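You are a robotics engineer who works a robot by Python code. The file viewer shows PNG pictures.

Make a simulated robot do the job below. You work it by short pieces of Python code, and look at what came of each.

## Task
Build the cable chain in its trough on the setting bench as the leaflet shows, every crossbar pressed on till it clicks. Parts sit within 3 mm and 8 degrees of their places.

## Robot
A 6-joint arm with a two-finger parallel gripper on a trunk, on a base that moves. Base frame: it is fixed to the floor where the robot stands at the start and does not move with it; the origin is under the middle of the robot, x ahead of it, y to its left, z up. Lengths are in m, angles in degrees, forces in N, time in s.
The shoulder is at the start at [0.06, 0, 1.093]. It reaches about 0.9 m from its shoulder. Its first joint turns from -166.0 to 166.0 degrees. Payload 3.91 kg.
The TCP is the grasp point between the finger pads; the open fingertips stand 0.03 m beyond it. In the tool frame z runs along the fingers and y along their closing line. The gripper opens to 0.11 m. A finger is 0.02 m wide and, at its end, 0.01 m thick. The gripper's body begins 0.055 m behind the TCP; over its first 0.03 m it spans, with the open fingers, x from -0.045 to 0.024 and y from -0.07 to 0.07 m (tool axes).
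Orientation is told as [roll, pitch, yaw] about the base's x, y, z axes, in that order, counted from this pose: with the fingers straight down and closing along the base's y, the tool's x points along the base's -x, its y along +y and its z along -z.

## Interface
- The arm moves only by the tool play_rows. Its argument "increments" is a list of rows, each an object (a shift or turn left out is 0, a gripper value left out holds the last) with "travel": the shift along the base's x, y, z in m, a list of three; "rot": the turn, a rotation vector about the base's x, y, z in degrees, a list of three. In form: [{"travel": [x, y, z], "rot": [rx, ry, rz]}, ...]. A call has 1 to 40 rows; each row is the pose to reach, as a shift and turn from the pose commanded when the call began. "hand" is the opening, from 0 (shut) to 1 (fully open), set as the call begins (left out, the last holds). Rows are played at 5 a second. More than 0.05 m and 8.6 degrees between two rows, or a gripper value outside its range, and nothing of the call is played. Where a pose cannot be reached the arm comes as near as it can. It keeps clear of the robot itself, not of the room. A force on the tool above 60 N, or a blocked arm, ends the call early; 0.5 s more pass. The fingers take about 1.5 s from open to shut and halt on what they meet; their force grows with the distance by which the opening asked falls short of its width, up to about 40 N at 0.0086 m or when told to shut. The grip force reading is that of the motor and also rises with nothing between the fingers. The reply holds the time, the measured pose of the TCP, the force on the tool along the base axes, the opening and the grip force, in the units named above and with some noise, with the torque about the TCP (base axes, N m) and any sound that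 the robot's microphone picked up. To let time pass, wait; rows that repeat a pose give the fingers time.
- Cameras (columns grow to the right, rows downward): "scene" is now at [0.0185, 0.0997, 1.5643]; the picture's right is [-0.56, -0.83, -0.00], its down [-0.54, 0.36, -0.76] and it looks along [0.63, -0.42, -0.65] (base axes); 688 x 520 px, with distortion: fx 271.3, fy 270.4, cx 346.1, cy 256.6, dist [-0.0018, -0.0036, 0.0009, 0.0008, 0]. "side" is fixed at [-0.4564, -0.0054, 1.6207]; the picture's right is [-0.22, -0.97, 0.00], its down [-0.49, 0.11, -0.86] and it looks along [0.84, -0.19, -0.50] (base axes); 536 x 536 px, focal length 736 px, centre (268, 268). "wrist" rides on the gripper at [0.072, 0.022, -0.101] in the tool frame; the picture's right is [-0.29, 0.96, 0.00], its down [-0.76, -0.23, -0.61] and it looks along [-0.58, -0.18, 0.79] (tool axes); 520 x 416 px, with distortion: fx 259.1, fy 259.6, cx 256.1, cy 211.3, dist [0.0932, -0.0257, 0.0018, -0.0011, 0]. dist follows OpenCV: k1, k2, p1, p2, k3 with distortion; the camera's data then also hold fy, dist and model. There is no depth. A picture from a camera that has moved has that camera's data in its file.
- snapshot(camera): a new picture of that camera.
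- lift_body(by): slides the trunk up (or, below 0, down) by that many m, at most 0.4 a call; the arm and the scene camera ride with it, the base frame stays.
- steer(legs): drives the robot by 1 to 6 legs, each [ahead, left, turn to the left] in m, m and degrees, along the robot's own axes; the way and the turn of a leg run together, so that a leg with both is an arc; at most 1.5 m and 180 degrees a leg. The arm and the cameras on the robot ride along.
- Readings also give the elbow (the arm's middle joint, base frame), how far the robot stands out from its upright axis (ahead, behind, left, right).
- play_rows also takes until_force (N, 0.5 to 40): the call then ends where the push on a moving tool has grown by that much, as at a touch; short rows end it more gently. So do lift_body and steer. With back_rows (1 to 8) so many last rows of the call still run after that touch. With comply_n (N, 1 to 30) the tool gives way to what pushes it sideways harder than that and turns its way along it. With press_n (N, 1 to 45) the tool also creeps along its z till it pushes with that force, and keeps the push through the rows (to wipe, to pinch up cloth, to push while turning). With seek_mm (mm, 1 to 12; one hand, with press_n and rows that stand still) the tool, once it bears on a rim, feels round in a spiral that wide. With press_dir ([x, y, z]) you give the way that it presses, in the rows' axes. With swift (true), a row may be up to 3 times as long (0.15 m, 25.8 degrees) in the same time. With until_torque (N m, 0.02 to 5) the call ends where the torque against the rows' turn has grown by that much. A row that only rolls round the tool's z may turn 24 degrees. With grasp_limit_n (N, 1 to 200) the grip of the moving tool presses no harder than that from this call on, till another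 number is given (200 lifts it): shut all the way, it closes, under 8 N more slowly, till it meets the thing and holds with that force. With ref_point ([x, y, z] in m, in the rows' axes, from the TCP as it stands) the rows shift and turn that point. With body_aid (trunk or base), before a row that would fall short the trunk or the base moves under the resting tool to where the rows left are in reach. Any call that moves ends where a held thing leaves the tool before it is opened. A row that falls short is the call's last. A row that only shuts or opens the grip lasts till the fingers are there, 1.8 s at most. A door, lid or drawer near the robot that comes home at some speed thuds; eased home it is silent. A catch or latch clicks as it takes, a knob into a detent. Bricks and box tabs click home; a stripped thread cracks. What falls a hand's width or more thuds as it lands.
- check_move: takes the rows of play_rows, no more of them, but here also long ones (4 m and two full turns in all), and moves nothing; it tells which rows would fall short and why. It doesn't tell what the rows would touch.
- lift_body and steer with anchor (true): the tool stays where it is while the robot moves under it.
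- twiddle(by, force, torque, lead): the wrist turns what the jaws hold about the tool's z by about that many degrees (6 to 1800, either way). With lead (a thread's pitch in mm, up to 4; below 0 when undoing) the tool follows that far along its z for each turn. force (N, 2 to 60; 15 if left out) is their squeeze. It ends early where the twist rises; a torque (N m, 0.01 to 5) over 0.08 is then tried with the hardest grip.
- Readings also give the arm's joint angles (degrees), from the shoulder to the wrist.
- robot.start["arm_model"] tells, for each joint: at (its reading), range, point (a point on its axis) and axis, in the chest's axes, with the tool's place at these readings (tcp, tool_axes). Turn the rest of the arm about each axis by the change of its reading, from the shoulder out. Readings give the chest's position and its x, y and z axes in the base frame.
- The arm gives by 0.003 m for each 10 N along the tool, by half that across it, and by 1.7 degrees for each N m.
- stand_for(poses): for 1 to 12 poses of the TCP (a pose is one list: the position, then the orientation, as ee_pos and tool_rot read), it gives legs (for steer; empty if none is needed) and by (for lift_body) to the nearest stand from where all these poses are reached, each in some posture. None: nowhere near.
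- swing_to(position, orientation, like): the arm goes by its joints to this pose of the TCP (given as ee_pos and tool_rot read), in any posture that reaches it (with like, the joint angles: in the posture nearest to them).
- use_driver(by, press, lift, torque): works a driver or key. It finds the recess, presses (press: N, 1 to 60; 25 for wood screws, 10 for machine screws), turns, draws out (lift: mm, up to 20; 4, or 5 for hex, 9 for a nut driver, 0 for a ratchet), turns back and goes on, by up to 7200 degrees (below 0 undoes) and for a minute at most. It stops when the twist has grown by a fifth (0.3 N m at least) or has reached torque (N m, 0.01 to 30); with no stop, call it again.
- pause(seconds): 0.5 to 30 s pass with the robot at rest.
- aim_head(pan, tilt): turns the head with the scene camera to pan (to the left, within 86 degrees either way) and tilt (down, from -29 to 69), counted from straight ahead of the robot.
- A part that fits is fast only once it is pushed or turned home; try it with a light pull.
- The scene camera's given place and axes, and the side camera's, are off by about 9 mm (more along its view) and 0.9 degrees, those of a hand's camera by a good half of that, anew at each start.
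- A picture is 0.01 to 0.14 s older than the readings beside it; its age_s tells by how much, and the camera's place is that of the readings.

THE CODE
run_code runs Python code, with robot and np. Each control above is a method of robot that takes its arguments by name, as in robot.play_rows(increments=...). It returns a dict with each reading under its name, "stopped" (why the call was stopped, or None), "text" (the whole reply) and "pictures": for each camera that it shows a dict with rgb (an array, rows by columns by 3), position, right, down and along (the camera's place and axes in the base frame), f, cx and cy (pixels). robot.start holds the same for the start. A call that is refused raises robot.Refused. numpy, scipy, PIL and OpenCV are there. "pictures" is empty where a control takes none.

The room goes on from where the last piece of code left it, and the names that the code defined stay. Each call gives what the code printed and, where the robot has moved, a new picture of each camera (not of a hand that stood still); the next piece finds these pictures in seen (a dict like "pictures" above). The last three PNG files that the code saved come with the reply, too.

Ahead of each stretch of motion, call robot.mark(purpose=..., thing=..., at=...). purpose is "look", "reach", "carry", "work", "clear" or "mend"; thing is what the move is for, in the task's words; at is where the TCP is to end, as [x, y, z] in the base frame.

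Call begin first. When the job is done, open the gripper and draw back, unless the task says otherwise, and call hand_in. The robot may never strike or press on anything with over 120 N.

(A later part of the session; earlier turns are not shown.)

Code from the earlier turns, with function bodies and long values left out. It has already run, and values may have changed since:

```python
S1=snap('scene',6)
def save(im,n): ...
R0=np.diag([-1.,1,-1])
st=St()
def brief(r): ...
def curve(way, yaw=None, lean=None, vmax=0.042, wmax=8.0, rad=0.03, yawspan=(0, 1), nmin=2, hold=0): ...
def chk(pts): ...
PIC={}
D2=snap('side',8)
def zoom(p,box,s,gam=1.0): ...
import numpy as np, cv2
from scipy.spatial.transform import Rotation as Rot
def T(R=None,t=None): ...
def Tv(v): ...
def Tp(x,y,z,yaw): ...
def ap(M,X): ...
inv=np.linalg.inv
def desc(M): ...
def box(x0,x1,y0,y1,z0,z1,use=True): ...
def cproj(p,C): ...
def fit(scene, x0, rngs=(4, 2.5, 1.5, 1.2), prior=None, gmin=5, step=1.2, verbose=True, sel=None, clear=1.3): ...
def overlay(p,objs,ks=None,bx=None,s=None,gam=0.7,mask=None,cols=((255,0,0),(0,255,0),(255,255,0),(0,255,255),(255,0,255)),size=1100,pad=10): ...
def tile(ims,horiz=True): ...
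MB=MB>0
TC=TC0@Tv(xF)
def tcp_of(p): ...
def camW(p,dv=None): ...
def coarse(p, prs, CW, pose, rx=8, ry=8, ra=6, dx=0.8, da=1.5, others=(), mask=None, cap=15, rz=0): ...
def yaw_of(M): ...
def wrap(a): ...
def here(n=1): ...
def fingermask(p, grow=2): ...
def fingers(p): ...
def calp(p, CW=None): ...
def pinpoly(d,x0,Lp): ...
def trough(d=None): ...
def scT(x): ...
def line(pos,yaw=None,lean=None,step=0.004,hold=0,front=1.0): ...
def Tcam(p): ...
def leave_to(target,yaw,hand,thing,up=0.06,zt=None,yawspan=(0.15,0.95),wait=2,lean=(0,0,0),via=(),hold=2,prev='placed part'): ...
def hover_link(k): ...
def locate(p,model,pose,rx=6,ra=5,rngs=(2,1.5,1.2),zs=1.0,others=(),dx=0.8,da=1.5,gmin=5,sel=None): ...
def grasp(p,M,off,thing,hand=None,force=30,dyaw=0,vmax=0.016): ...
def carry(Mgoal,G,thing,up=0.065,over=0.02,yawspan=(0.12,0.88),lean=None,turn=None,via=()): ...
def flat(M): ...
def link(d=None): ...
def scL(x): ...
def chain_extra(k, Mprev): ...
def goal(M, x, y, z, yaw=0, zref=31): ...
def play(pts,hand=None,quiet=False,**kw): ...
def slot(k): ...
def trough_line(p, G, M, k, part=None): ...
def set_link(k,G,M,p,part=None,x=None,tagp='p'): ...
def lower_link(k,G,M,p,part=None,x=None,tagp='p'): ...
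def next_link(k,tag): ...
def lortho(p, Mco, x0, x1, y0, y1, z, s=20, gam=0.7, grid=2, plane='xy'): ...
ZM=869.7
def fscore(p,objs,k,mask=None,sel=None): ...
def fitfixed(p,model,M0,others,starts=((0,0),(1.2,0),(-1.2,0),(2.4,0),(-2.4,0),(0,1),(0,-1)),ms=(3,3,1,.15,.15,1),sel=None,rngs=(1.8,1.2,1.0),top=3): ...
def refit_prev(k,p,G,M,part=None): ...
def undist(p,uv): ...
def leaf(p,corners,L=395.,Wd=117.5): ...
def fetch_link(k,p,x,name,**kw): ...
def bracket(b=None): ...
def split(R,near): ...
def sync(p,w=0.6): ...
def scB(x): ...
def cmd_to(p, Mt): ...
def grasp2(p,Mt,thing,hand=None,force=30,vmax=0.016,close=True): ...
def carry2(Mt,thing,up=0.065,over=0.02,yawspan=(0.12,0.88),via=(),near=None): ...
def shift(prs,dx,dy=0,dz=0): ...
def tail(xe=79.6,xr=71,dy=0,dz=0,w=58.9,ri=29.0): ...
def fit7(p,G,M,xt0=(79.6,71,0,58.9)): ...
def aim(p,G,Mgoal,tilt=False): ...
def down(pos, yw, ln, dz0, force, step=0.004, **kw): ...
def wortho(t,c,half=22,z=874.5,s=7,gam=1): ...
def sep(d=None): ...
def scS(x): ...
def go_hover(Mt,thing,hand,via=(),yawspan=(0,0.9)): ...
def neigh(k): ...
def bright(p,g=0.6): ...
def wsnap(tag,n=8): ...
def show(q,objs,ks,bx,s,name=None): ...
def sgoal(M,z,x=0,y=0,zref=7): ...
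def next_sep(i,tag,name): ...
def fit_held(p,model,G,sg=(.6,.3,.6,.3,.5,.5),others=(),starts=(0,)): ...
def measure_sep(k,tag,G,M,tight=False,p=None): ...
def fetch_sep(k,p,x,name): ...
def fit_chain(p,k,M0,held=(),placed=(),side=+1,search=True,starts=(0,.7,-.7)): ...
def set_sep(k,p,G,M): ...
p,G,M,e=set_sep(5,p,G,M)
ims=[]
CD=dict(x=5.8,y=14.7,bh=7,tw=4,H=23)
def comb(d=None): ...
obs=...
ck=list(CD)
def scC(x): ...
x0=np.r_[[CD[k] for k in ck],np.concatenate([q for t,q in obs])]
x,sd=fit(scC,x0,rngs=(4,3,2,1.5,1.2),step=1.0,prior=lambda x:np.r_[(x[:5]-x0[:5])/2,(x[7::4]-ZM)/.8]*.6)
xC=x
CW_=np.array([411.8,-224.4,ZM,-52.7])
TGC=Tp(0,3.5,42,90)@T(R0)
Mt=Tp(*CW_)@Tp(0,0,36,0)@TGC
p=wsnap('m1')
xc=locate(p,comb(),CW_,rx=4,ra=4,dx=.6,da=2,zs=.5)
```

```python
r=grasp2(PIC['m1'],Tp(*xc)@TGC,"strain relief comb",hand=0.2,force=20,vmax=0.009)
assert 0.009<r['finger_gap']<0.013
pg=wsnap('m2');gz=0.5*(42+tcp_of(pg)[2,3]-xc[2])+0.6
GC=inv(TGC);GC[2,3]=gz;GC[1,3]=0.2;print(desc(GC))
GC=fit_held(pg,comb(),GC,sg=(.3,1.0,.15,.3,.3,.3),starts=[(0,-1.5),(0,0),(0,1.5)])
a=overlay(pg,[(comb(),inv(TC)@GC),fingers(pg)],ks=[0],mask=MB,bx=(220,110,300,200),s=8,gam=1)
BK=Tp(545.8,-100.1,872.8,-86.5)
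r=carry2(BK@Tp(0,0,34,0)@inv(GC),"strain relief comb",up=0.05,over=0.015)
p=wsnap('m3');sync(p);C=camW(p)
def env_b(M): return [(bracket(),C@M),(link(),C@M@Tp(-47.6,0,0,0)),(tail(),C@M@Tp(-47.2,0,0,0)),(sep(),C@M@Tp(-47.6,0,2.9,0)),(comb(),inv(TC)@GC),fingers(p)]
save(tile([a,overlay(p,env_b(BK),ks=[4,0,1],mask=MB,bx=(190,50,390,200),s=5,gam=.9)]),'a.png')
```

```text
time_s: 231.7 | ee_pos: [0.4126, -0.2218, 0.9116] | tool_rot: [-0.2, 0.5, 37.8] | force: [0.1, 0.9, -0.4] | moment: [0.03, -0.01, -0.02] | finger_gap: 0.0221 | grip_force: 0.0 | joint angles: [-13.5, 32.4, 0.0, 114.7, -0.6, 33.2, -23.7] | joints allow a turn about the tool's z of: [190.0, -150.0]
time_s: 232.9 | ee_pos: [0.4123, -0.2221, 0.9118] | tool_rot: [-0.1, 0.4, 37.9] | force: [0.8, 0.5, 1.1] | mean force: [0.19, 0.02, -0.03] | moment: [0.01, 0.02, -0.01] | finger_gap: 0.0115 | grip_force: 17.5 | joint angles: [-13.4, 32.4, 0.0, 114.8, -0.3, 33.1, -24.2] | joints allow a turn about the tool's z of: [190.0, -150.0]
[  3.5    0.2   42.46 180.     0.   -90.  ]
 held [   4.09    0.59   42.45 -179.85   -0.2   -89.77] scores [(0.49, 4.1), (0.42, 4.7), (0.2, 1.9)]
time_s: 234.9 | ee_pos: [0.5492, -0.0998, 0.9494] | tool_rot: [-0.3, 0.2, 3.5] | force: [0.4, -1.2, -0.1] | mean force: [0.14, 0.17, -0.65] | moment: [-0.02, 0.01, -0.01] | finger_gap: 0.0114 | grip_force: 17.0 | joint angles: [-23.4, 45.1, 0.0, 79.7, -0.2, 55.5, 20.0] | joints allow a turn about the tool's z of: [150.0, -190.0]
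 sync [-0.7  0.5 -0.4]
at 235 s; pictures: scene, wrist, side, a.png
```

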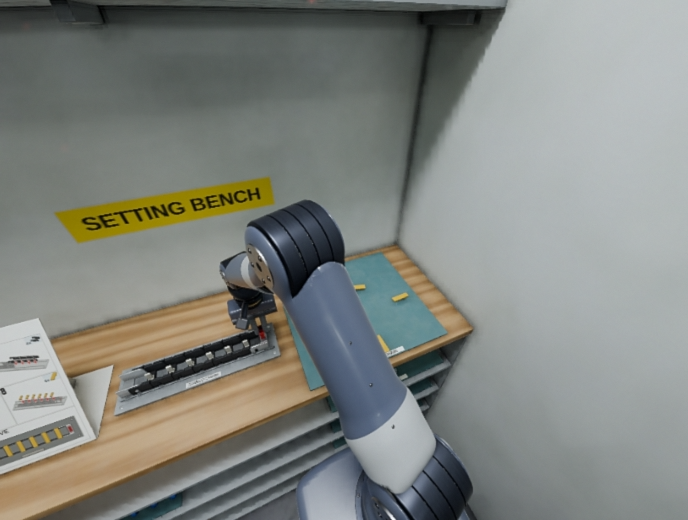

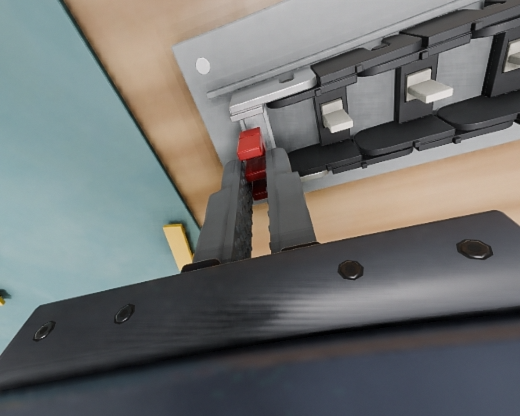

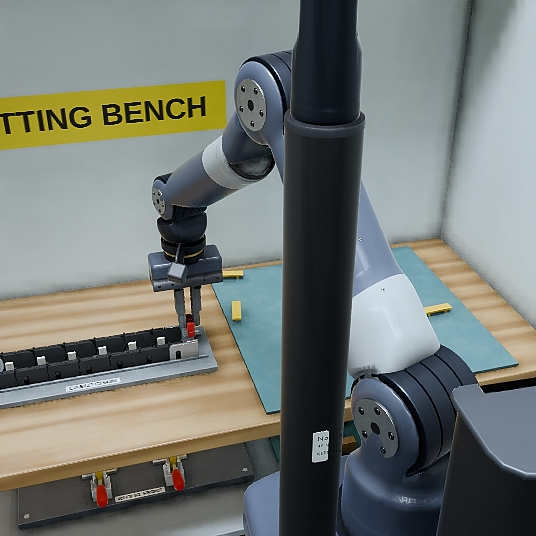

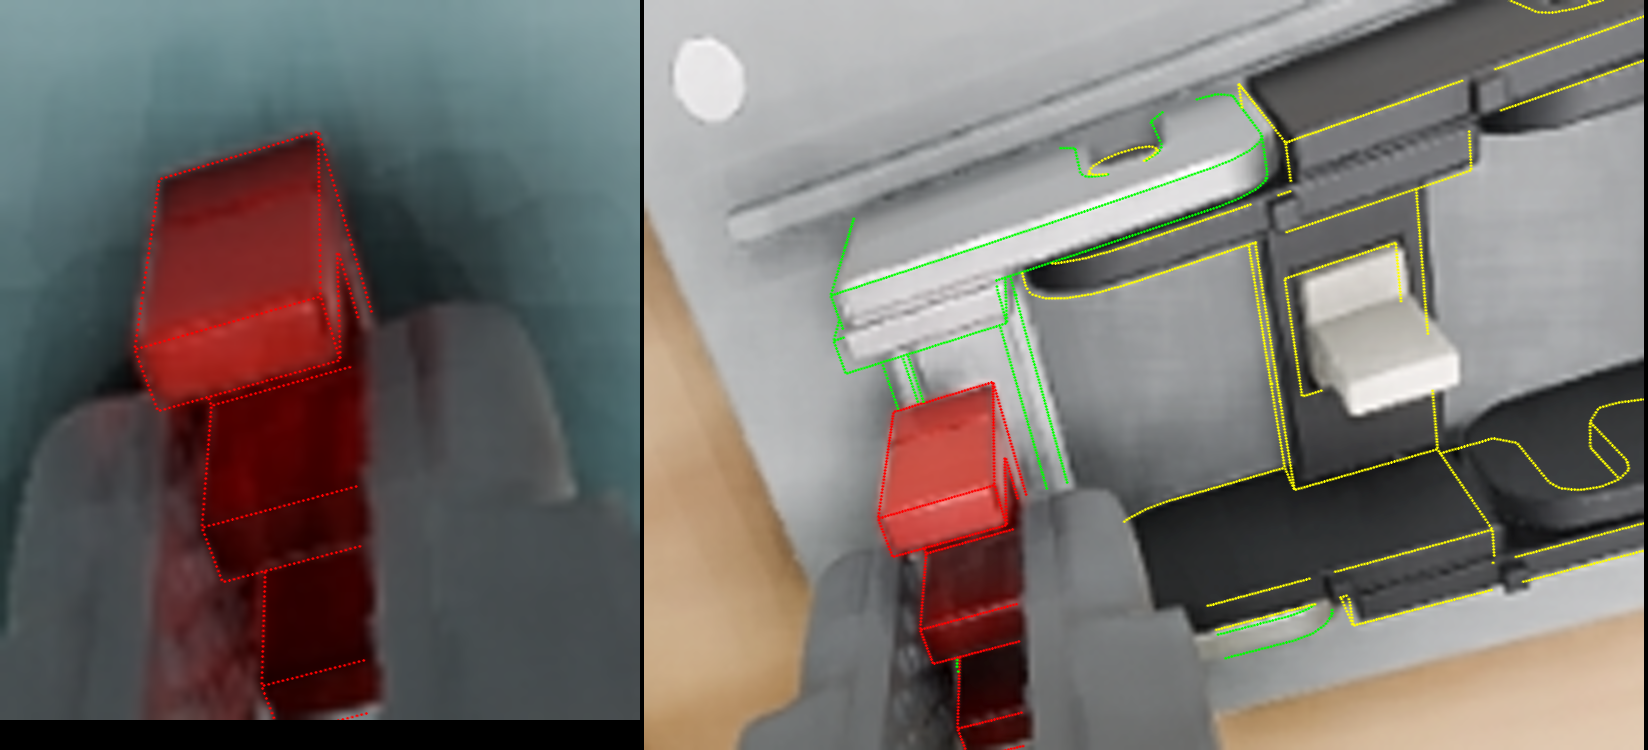

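```python
def fit_bk(p,M0,G,search=True):
    C=camW(p);lk=link();q=bright(p,.8)
    def objs(M,r): return [(bracket(),C@M),(lk,C@M@Tp(-47.6+r[0],r[1],0,r[2])),(lk,C@M@Tp(-94.9+r[0]+r[3],r[4],0,0)),(tail(80.0+r[5],70.7,r[6],0,58.55),C@M@Tp(-47.5,0,0,0)),(sep(),C@M@Tp(-47.6,0,2.9,0)),(sep(),C@M@Tp(-94.9,0,2.9,0)),(comb(),inv(TC)@G),fingers(p)]
    M=flat(M0)
    if search: M=Tp(*coarse(q,bracket()+shift(lk,-47.6),C,desc(M)[[0,1,2,5]],rx=3.6,ry=3.6,ra=0,dx=.4,rz=1,others=objs(M,np.zeros(7))[2:],mask=MB))
    sg=np.r_[3,3,1,.15,.15,.5,.25,.25,.3,.25,.3,.7,.3]
    x,sd=fit(lambda x:[(q,objs(M@Tv(x[:6]),x[6:]),[0,1,2,3],MB)],np.zeros(13),rngs=(1.6,1.2,1.0),prior=lambda x:x/sg*.6,gmin=4)
    M=M@Tv(x[:6]);print(' bracket',desc(M),x.round(2),sd[:3].round(2));e=desc(inv(goal(M,0,0,0,zref=7))@tcp_of(p)@G);print('comb in bracket',e)
    show(q,objs(M@np.eye(4),x[6:]),[6,0,1,2,3],(170,20,420,200),6,'a.png');return M,e
G_=GC.copy();G_[1,3]=0.25
GC=fit_held(p,comb(),G_,sg=(.15,1.0,.15,.3,.3,.3),starts=[(0,-.8),(0,0),(0,.8)])
MB_,e=fit_bk(p,BK,GC)
```

```text
held [  3.92   0.53  42.49 179.68  -0.02 -89.55] scores [(0.55, 3.9), (0.54, 4.0), (0.53, 4.1)]
fit: v0k0 n251 0.34 v0k1 n569 0.30 v0k2 n767 0.32 v0k3 n666 0.17
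 bracket [545.17 -98.79 872.72   0.03   0.09 -86.29] [-0.13 -0.22 -0.08  0.03  0.09  0.21  0.21  0.41  0.02  0.07  0.05  0.82 -0.03] [0.06 0.06 0.12]
comb in bracket [ 0.95  0.02 33.68 -0.49 -0.27 -0.7 ]
at 235 s; pictures: a.png
```

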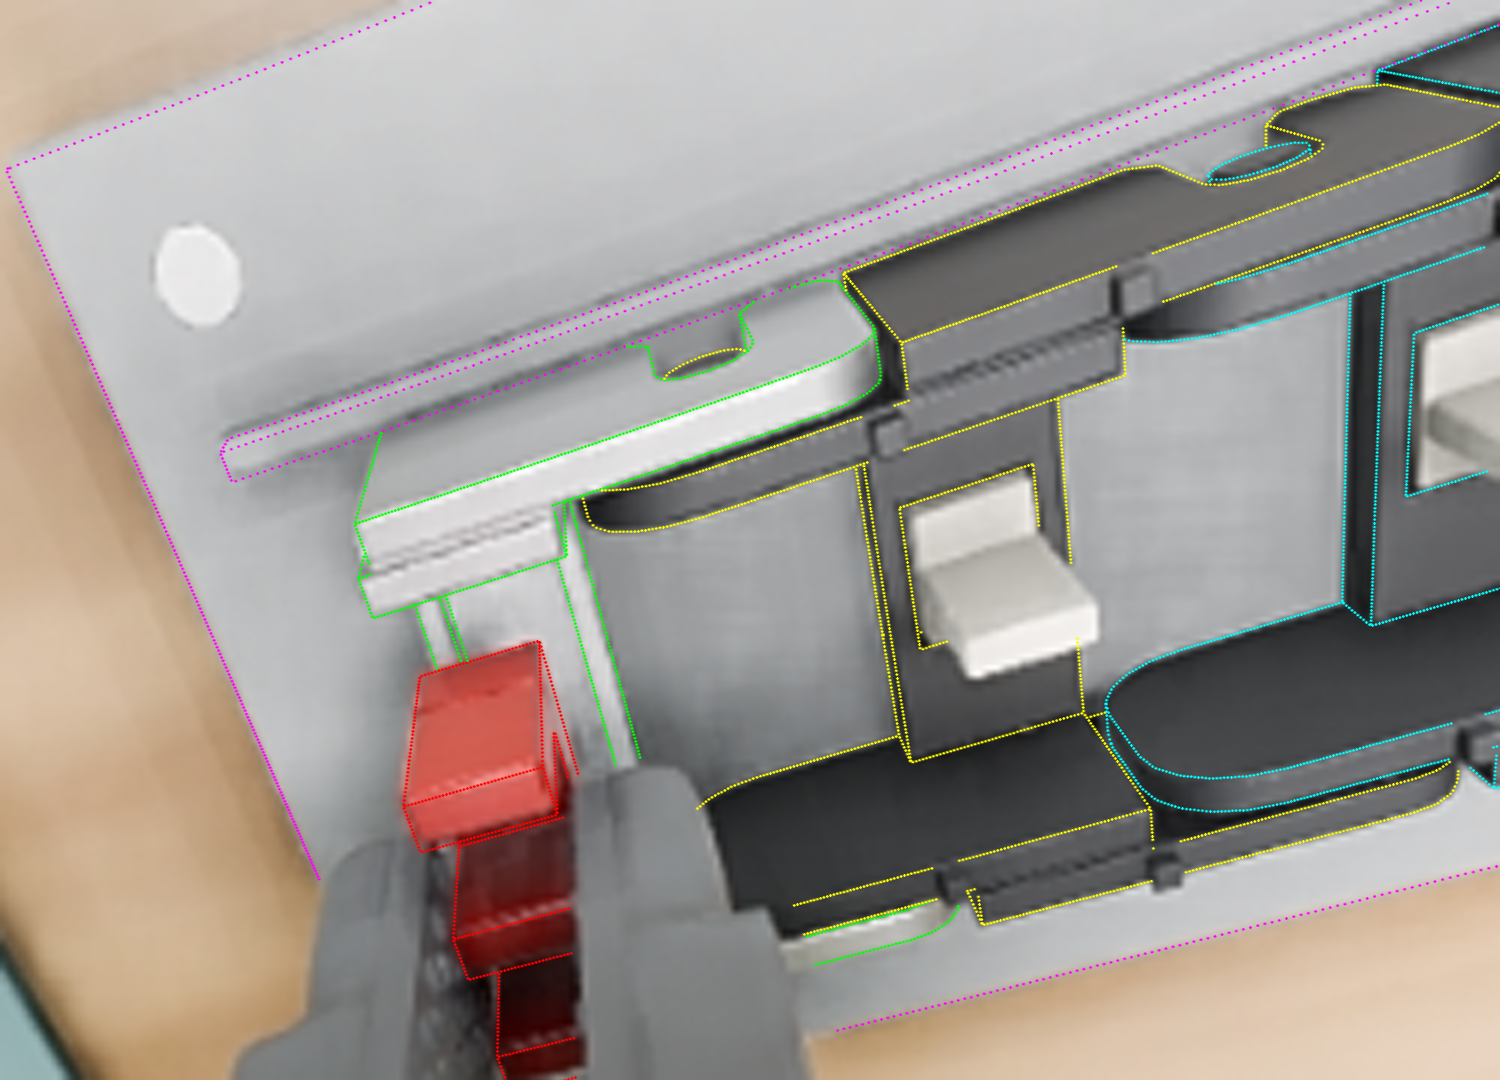

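```python
GC=T(Rot.from_euler('xyz',[180,0,-89.85],degrees=True).as_matrix(),[3.95,0.42,42.5])
pos,yw,ln=aim(p,GC,goal(MB_,0,0,11,zref=7))
r=play(line(pos,yw,ln,step=0.006,front=.6,hold=2))
p=wsnap('m4');MB_,e=fit_bk(p,MB_,GC)
```

```text
shift mm [ -0.07   1.08 -22.68] turn [ 0.3  -0.15  0.4 ]
time_s: 236.2 | ee_pos: [0.5494, -0.0984, 0.9274] | tool_rot: [-0.4, 0.4, 4.1] | force: [-0.4, 0.2, 0.0] | mean force: [0.21, -0.26, 0.02] | moment: [0.01, -0.04, -0.02] | finger_gap: 0.0114 | grip_force: 17.4 | joint angles: [-23.6, 47.4, 0.0, 80.1, -0.3, 52.8, 19.7] | joints allow a turn about the tool's z of: [150.0, -190.0]
fit: v0k0 n267 0.42 v0k1 n657 0.34 v0k2 n749 0.35 v0k3 n704 0.28
 bracket [545.43 -99.65 873.42   0.02   0.07 -86.28] [-0.35 -0.11 -0.3   0.02  0.07  0.01  0.15  0.42  0.    0.07  0.07  0.67 -0.02] [0.07 0.05 0.1 ]
comb in bracket [-0.47 -0.25 11.15 -0.31 -0.36  0.16]
at 236 s; pictures: scene, wrist, side, a.png
```

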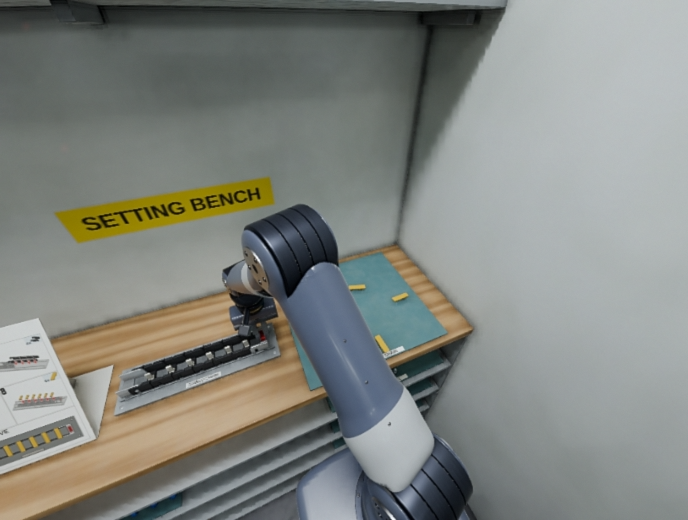

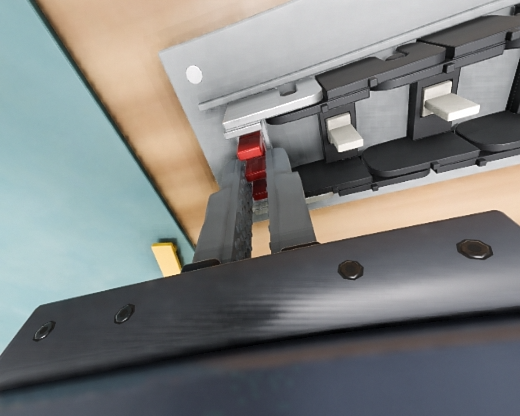

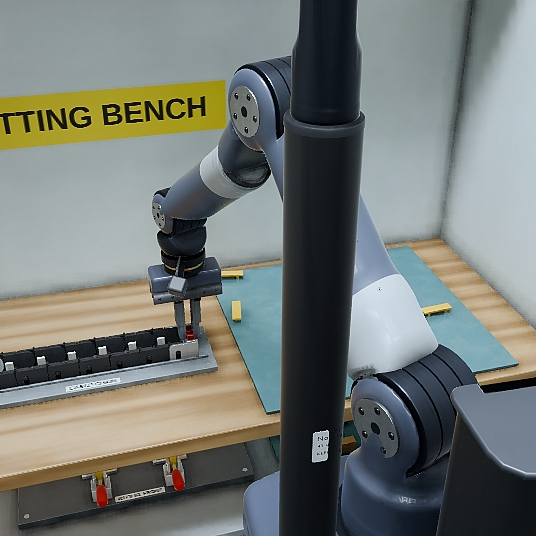

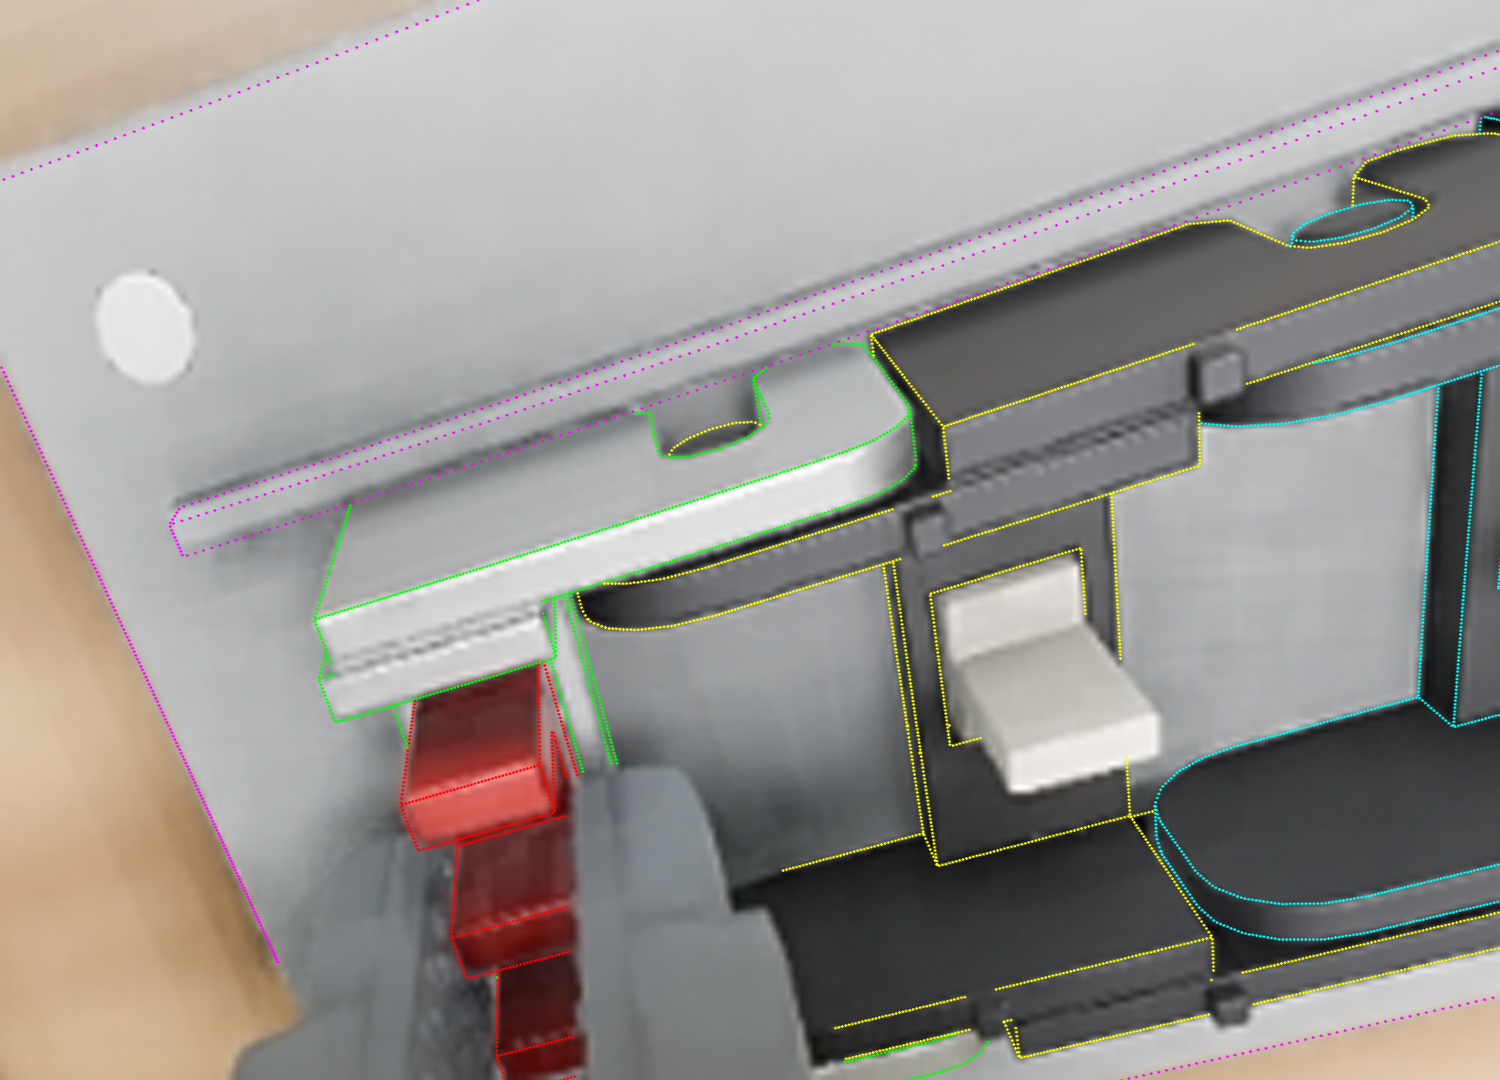

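```python
robot.mark(purpose="carry", thing="red comb", at=[0.5494,-0.0984,0.919])
pos,yw,ln=aim(p,GC,goal(MB_,-0.1,-0.05,-2.5,zref=7))
print(pos,yw,ln,st.p)
r=down(pos,yw,ln,1.2,6,step=0.002)
p=wsnap('m5')
import inspect
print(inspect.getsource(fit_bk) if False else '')
o=fit_bk(p,MB_,GC)
print(o)
```

```text
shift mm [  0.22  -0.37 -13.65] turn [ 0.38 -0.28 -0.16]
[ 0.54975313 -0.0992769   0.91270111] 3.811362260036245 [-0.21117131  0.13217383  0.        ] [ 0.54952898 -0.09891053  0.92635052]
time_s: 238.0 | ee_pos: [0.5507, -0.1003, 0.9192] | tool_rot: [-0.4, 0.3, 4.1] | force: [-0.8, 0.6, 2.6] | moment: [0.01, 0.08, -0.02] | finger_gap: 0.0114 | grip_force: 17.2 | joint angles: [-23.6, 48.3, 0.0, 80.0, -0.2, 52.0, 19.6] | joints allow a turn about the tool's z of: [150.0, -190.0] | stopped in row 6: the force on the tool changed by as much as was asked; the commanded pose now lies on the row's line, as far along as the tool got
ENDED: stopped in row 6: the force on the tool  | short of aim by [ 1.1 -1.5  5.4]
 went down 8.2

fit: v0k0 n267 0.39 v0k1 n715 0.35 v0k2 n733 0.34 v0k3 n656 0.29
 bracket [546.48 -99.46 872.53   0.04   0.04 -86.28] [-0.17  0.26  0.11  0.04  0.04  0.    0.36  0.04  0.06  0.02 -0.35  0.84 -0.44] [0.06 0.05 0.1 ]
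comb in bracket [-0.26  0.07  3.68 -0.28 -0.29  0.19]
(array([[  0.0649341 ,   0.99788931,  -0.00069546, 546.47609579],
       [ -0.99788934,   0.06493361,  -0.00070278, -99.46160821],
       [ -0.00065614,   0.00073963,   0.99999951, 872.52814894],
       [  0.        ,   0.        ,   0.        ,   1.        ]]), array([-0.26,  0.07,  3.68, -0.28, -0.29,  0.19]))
at 238 s; pictures: scene, wrist, side, a.png
```

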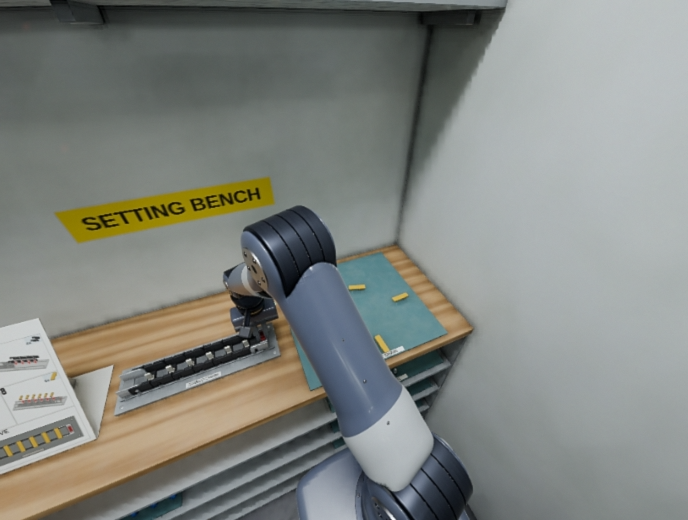

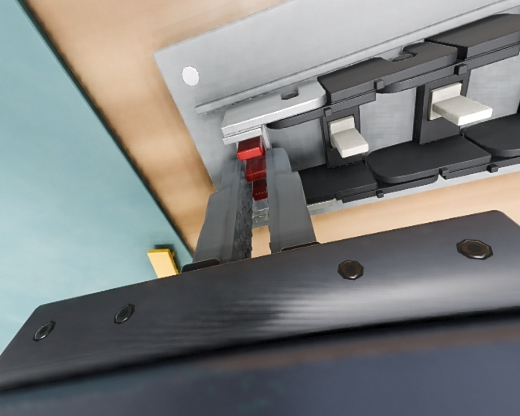

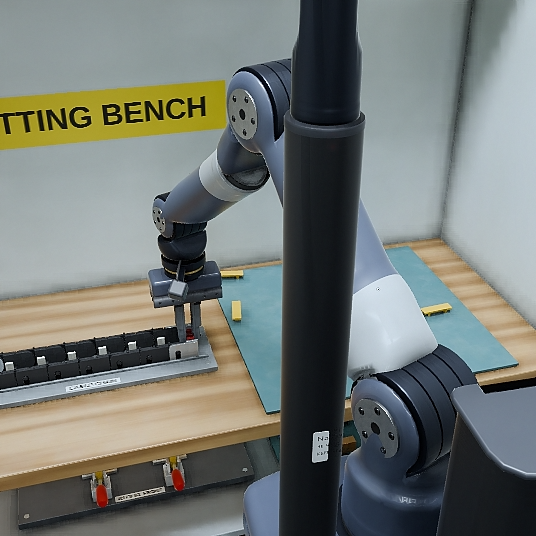

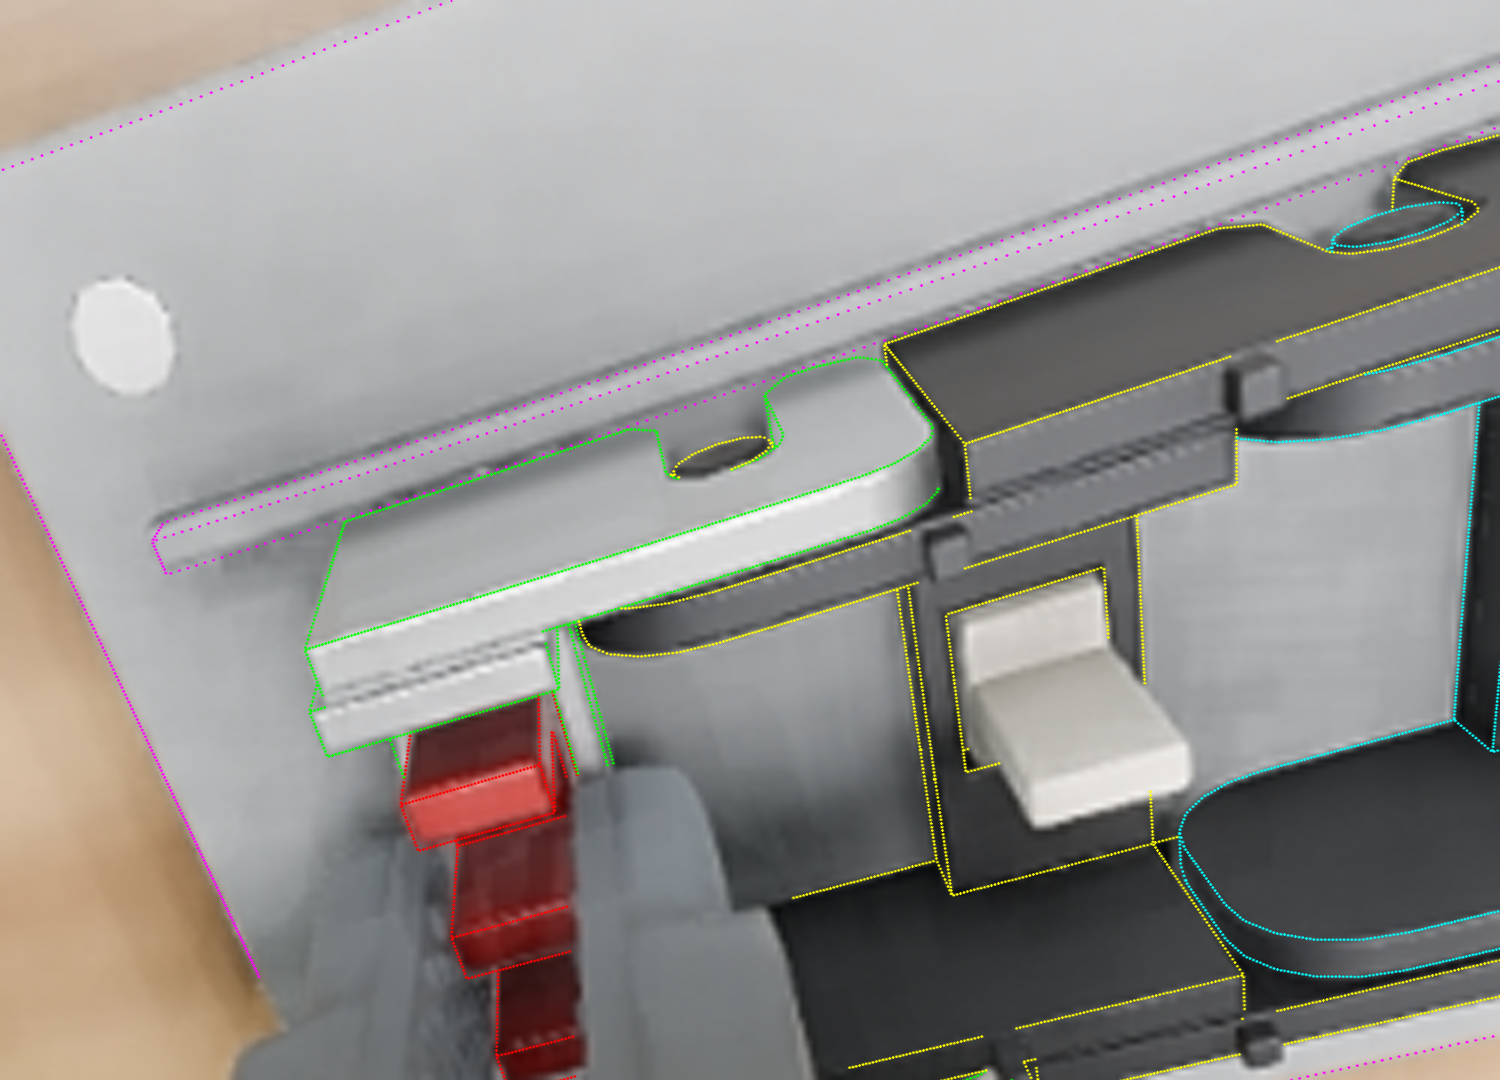

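```python
import inspect
print(list(PIC.keys()))
CBW=[(420,-412,5),(587,-370,-38),(655,-428,78),(570,-552,-87),(638,-195,-8),(775,-207,85)]
import cv2
for i,(x,y,h) in enumerate(CBW):
    L=[]
    for k,q in PIC.items():
        try:
            C=camW(q)
        except Exception as e: continue
        P=C@np.array([x,y,878,1.])
        if P[2]>30:
            u=259*P[0]/P[2]+256; v=259*P[1]/P[2]+211
            if 20<u<500 and 20<v<400 and q['rgb'].shape[1]==520:
                px=q['rgb'][int(v)-8:int(v)+8,int(u)-8:int(u)+8].reshape(-1,3).astype(int)
                yel=((px[:,0]>120)&(px[:,0]-px[:,2]>90)&(px[:,1]-px[:,2]>60)).sum()
                if yel>10: L.append((k,int(np.linalg.norm(P[:3])),int(u),int(v)))
    print(i,sorted(L,key=lambda a:a[1])[:10])
```

```text
['start', 't0', 'c0', 'c1', 'c2', 'c3', 'p1a', 'p1b', 'p1c', 'p1d', 'b1', 'p2a', 'p2b', 'p2c', 'd1', 'p3a', 'p3b', 'p3c', 'f1', 'p4a', 'p4c', 'e1', 'p5a', 'p5c', 'a1', 'g6', 'p6a', 'p6c', 'k1', 'k2', 'p7a', 'p7b', 'p7c', 's1a', 's1b', 's1c', 'q1a', 'q1b', 'q1c', 'q1d', 's2a', 's2c', 'q2a', 'q2b', 'q2c', 's3a', 's3c', 'q3a', 'q3b', 'q3c', 's4a', 's4c', 'q4a', 'q4b', 'q4c', 's5a', 's5c', 'q5a', 'q5b', 'q5c', 's6a', 's6c', 'q6a', 'q6b', 'q6c', 'm1', 'm2', 'm3', 'm4', 'm5']
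0 [('s3c', 157, 210, 178), ('s3a', 187, 214, 148), ('c1', 257, 244, 238)]
1 [('s1b', 140, 168, 46), ('s1c', 140, 168, 46), ('s1a', 173, 180, 42), ('c1', 231, 422, 130), ('b1', 234, 400, 163), ('c0', 302, 375, 96)]
2 [('s4c', 163, 143, 164), ('s5c', 167, 192, 196), ('s5a', 193, 204, 167), ('s4a', 194, 160, 139), ('s2a', 262, 194, 264), ('d1', 271, 350, 243), ('c0', 349, 453, 118)]
3 [('e1', 181, 243, 36), ('s3a', 329, 98, 284)]
4 [('m5', 235, 170, 276), ('m4', 241, 173, 269), ('s1b', 253, 87, 272), ('s1c', 253, 87, 272), ('m3', 255, 181, 251), ('s4a', 257, 477, 177), ('s1a', 274, 105, 244), ('t0', 392, 471, 162)]
5 []
at 238 s; pictures: none, as the robot has not moved
```

```python
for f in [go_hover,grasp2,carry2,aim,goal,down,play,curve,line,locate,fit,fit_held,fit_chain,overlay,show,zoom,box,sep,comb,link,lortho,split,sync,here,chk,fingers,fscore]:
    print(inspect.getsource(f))
ims=[]
for k,u,v in [('s3c',210,178),('s1b',168,46),('s4c',143,164),('s5c',192,196),('e1',243,42),('c1',244,238)]:
    u0=max(0,u-55); v0=max(0,v-55)
    ims.append(zoom(PIC[k],(u0,v0,u0+110,v0+110),5))
save(tile([tile(ims[:3]),tile(ims[3:])],False),'a.png')
```

```text
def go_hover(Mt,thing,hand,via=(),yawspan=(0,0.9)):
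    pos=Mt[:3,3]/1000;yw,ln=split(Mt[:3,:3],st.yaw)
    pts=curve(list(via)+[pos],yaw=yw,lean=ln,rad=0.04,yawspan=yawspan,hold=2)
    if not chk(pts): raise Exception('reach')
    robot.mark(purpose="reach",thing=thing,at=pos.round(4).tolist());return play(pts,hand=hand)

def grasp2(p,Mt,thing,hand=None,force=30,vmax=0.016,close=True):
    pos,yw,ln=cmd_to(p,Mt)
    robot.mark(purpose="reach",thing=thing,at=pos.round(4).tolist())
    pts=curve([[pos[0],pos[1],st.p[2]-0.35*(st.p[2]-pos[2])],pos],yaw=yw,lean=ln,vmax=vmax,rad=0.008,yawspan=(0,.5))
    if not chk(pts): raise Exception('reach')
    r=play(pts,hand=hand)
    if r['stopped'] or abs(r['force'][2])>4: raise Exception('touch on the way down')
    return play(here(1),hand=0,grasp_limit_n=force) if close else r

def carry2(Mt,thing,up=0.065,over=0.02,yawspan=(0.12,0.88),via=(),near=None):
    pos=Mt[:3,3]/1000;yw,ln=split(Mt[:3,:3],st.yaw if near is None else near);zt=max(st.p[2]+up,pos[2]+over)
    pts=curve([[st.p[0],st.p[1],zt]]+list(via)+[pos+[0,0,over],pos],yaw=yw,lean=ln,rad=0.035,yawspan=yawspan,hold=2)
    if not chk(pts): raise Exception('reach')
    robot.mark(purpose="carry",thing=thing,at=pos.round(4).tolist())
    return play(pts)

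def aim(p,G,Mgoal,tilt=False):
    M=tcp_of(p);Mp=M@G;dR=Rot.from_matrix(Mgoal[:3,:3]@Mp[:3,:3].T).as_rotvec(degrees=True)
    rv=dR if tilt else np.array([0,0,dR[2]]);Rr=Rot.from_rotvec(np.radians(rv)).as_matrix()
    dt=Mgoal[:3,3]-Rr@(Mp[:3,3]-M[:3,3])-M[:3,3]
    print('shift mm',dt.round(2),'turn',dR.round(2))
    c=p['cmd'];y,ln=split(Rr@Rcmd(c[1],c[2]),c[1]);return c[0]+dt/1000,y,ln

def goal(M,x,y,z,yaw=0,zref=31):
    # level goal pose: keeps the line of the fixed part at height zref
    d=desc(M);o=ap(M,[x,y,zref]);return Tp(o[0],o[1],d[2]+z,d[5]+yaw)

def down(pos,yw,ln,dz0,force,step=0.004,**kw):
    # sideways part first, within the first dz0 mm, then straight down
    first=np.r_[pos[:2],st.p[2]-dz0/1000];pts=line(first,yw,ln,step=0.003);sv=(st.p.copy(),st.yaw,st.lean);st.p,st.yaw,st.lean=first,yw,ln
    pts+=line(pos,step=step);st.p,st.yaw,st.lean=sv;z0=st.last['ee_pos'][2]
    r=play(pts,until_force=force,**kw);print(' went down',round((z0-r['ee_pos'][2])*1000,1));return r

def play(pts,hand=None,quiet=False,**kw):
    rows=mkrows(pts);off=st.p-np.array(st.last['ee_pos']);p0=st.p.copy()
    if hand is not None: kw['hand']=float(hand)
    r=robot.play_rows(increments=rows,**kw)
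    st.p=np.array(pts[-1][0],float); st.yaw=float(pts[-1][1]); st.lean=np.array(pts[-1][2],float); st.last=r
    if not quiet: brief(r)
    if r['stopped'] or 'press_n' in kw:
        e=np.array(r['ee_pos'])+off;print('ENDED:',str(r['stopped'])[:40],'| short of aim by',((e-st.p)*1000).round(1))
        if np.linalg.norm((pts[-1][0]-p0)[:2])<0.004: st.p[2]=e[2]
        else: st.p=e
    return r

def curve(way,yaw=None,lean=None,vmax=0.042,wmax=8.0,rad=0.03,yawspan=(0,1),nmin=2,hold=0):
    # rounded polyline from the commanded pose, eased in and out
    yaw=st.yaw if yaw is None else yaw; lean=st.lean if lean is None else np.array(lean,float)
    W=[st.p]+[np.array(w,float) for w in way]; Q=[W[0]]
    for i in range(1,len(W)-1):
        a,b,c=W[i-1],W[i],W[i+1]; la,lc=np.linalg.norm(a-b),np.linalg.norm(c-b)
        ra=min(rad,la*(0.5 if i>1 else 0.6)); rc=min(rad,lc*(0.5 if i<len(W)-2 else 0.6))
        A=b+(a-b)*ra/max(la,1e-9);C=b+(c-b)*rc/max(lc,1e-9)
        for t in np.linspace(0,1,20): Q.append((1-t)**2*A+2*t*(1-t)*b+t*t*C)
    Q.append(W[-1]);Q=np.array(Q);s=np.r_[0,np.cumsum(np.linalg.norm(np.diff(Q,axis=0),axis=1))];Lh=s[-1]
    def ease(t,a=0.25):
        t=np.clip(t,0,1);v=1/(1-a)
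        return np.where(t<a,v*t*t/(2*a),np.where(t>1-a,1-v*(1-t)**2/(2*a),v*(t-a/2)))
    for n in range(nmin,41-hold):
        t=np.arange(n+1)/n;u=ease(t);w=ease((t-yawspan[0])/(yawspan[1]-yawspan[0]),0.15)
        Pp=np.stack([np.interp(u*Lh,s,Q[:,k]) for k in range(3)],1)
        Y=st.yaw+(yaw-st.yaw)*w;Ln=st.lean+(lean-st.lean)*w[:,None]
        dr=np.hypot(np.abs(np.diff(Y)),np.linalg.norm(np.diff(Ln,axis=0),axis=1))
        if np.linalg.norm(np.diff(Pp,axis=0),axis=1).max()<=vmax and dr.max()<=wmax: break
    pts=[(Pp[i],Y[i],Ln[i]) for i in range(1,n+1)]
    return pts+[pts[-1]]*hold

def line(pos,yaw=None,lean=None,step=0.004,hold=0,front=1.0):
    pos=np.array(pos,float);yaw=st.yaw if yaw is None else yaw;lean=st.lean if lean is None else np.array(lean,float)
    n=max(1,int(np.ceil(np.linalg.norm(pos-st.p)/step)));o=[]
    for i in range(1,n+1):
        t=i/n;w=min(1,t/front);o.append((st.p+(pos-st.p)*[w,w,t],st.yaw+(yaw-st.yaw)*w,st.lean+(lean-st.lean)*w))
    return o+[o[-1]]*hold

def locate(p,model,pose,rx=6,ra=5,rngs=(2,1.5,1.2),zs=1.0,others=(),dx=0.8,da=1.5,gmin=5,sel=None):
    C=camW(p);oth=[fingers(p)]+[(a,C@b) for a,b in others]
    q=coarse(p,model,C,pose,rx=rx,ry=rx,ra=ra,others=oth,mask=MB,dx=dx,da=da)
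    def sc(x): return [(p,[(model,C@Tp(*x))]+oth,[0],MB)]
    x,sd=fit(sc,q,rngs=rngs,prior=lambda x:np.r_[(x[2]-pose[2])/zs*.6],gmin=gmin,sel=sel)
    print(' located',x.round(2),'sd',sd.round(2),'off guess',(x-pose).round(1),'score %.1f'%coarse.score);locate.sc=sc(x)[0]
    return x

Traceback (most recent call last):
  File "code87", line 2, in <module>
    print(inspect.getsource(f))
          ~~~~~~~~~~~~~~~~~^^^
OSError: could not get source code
at 238 s; pictures: none, as the robot has not moved
```

```python
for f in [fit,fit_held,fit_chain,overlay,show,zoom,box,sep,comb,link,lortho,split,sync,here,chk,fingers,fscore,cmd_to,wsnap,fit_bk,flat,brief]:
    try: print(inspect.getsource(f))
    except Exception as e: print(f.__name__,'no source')
ims=[]
for k,u,v in [('s3c',210,178),('s1b',168,46),('s4c',143,164),('s5c',192,196),('e1',243,42),('c1',244,238)]:
    u0=max(0,u-55); v0=max(0,v-55)
    ims.append(cv2.resize(PIC[k]['rgb'][v0:v0+110,u0:u0+110],None,fx=5,fy=5,interpolation=cv2.INTER_CUBIC))
from PIL import Image
Image.fromarray(np.vstack([np.hstack(ims[:3]),np.hstack(ims[3:])])).save('a.png')
```

```text
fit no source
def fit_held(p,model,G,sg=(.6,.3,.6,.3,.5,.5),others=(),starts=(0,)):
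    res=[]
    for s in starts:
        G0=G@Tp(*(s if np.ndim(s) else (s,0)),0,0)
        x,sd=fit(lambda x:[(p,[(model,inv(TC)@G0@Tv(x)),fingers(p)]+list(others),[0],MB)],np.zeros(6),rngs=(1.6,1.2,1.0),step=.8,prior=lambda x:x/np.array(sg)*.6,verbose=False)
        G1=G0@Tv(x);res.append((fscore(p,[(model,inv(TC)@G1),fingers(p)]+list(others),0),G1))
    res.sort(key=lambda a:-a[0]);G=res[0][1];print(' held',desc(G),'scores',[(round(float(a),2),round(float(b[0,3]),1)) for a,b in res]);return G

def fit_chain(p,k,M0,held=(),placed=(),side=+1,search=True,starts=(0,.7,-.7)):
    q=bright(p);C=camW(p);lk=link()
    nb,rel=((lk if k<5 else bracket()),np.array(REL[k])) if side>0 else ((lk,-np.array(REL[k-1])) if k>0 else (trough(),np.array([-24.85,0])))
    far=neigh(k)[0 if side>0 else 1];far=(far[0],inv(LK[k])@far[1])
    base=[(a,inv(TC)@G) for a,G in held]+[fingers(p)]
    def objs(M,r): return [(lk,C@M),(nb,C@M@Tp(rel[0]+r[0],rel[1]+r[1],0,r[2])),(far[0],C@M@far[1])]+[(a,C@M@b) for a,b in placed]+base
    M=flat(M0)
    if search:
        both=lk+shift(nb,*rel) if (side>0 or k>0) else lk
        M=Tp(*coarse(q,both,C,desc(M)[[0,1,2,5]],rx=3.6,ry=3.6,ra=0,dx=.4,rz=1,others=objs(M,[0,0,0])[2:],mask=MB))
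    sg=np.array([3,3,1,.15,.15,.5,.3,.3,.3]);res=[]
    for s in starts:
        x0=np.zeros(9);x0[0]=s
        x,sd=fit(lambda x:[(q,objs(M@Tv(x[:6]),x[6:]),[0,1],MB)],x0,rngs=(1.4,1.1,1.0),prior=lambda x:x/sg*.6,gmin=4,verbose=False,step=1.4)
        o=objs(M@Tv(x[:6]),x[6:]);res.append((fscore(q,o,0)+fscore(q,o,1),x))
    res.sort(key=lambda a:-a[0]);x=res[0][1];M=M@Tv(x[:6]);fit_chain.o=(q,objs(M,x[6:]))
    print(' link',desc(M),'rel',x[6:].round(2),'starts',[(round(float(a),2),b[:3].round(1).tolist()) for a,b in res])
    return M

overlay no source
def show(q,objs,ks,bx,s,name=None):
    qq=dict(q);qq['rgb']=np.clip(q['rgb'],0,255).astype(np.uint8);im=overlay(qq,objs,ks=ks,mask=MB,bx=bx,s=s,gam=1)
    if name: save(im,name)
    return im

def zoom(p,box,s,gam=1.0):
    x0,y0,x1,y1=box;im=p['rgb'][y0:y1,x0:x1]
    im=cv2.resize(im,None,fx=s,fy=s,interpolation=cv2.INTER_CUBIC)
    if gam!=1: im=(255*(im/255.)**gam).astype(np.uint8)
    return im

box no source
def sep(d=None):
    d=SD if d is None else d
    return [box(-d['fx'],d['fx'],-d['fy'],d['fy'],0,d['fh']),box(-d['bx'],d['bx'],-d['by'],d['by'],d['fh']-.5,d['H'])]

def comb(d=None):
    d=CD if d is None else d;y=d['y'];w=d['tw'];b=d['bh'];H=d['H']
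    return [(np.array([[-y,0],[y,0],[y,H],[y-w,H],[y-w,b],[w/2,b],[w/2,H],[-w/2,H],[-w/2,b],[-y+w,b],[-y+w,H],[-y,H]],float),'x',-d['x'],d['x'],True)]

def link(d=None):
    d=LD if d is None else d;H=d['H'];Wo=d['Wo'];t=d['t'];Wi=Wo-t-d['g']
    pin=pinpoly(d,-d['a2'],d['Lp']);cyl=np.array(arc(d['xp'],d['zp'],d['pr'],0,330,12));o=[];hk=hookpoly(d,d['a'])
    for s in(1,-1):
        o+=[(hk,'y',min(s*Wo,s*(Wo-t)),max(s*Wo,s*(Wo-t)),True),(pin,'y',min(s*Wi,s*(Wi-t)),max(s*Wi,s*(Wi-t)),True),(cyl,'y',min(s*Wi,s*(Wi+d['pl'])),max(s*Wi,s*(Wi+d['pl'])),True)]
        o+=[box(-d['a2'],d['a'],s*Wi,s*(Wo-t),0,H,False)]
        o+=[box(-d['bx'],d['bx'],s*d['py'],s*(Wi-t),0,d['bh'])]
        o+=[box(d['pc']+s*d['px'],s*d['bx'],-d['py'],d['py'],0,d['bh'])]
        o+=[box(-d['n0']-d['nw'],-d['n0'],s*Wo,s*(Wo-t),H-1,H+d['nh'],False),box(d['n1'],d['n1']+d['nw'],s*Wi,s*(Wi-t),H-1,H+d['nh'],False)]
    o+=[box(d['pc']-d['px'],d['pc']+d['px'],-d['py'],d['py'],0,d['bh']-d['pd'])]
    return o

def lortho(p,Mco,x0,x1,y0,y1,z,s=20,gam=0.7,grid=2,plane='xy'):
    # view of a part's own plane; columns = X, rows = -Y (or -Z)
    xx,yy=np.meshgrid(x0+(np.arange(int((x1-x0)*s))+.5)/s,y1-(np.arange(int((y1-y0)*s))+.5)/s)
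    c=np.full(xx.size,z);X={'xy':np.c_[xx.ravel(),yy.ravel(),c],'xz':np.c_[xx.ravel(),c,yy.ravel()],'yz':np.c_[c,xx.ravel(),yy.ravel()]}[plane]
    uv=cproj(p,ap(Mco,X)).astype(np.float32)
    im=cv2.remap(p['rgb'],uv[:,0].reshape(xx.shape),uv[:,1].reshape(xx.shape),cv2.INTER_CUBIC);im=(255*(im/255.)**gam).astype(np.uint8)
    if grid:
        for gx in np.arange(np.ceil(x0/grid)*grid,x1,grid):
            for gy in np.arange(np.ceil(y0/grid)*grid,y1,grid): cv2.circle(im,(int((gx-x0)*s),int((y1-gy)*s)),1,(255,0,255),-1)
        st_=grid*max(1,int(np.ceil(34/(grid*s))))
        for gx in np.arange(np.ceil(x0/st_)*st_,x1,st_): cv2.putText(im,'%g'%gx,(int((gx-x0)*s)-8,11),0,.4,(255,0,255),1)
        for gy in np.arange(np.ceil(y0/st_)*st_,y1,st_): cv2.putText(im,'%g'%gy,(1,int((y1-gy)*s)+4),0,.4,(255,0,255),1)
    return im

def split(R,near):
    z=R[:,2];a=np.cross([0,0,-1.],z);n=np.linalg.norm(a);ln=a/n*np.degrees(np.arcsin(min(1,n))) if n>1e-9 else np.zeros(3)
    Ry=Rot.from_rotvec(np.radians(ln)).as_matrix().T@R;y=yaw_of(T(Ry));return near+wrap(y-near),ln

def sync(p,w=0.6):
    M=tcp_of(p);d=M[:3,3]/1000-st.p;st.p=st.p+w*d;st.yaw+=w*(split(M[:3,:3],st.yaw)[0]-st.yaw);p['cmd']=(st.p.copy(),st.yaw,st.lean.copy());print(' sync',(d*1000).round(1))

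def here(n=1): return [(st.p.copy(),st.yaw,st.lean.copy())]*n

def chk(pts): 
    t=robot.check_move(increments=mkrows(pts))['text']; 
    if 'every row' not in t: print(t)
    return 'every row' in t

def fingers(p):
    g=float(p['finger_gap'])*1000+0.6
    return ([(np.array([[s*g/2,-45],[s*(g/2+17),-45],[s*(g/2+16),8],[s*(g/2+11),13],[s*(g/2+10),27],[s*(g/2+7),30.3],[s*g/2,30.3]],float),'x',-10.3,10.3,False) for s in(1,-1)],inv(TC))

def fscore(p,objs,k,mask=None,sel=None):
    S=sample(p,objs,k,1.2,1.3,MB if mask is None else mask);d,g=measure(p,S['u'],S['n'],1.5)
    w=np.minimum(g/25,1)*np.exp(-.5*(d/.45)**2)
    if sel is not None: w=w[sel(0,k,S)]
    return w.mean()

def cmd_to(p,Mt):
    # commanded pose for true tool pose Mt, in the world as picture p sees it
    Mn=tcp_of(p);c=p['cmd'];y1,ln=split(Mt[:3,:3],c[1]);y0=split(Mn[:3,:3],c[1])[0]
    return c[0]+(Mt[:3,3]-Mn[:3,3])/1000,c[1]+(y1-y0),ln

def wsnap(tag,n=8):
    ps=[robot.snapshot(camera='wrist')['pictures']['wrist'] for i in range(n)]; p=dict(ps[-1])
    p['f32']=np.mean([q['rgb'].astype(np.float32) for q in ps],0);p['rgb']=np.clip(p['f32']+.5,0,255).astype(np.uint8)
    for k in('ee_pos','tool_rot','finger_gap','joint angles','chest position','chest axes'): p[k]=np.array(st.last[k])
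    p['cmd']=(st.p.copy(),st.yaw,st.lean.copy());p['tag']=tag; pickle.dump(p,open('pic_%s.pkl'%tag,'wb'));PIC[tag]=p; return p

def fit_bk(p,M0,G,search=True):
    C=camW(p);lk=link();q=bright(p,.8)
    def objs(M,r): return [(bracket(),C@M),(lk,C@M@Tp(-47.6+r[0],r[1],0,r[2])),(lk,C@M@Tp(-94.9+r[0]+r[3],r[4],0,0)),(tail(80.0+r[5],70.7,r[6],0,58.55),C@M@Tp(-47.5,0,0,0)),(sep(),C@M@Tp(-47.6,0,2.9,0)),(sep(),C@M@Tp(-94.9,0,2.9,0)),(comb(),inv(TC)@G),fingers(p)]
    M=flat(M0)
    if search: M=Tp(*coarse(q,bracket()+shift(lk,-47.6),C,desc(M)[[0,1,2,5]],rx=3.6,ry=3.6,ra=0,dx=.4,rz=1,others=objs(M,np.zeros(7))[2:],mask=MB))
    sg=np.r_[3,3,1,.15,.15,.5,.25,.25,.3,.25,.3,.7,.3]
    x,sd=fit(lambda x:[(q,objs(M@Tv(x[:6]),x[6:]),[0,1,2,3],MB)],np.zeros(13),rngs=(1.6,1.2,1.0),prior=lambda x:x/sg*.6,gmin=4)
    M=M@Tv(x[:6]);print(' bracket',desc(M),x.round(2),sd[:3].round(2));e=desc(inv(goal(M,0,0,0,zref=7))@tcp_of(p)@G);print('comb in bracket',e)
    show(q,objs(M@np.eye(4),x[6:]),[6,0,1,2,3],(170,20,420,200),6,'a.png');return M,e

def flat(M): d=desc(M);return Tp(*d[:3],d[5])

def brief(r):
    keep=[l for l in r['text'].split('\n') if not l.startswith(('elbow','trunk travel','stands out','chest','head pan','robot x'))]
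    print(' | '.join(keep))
at 238 s; pictures: a.png
```

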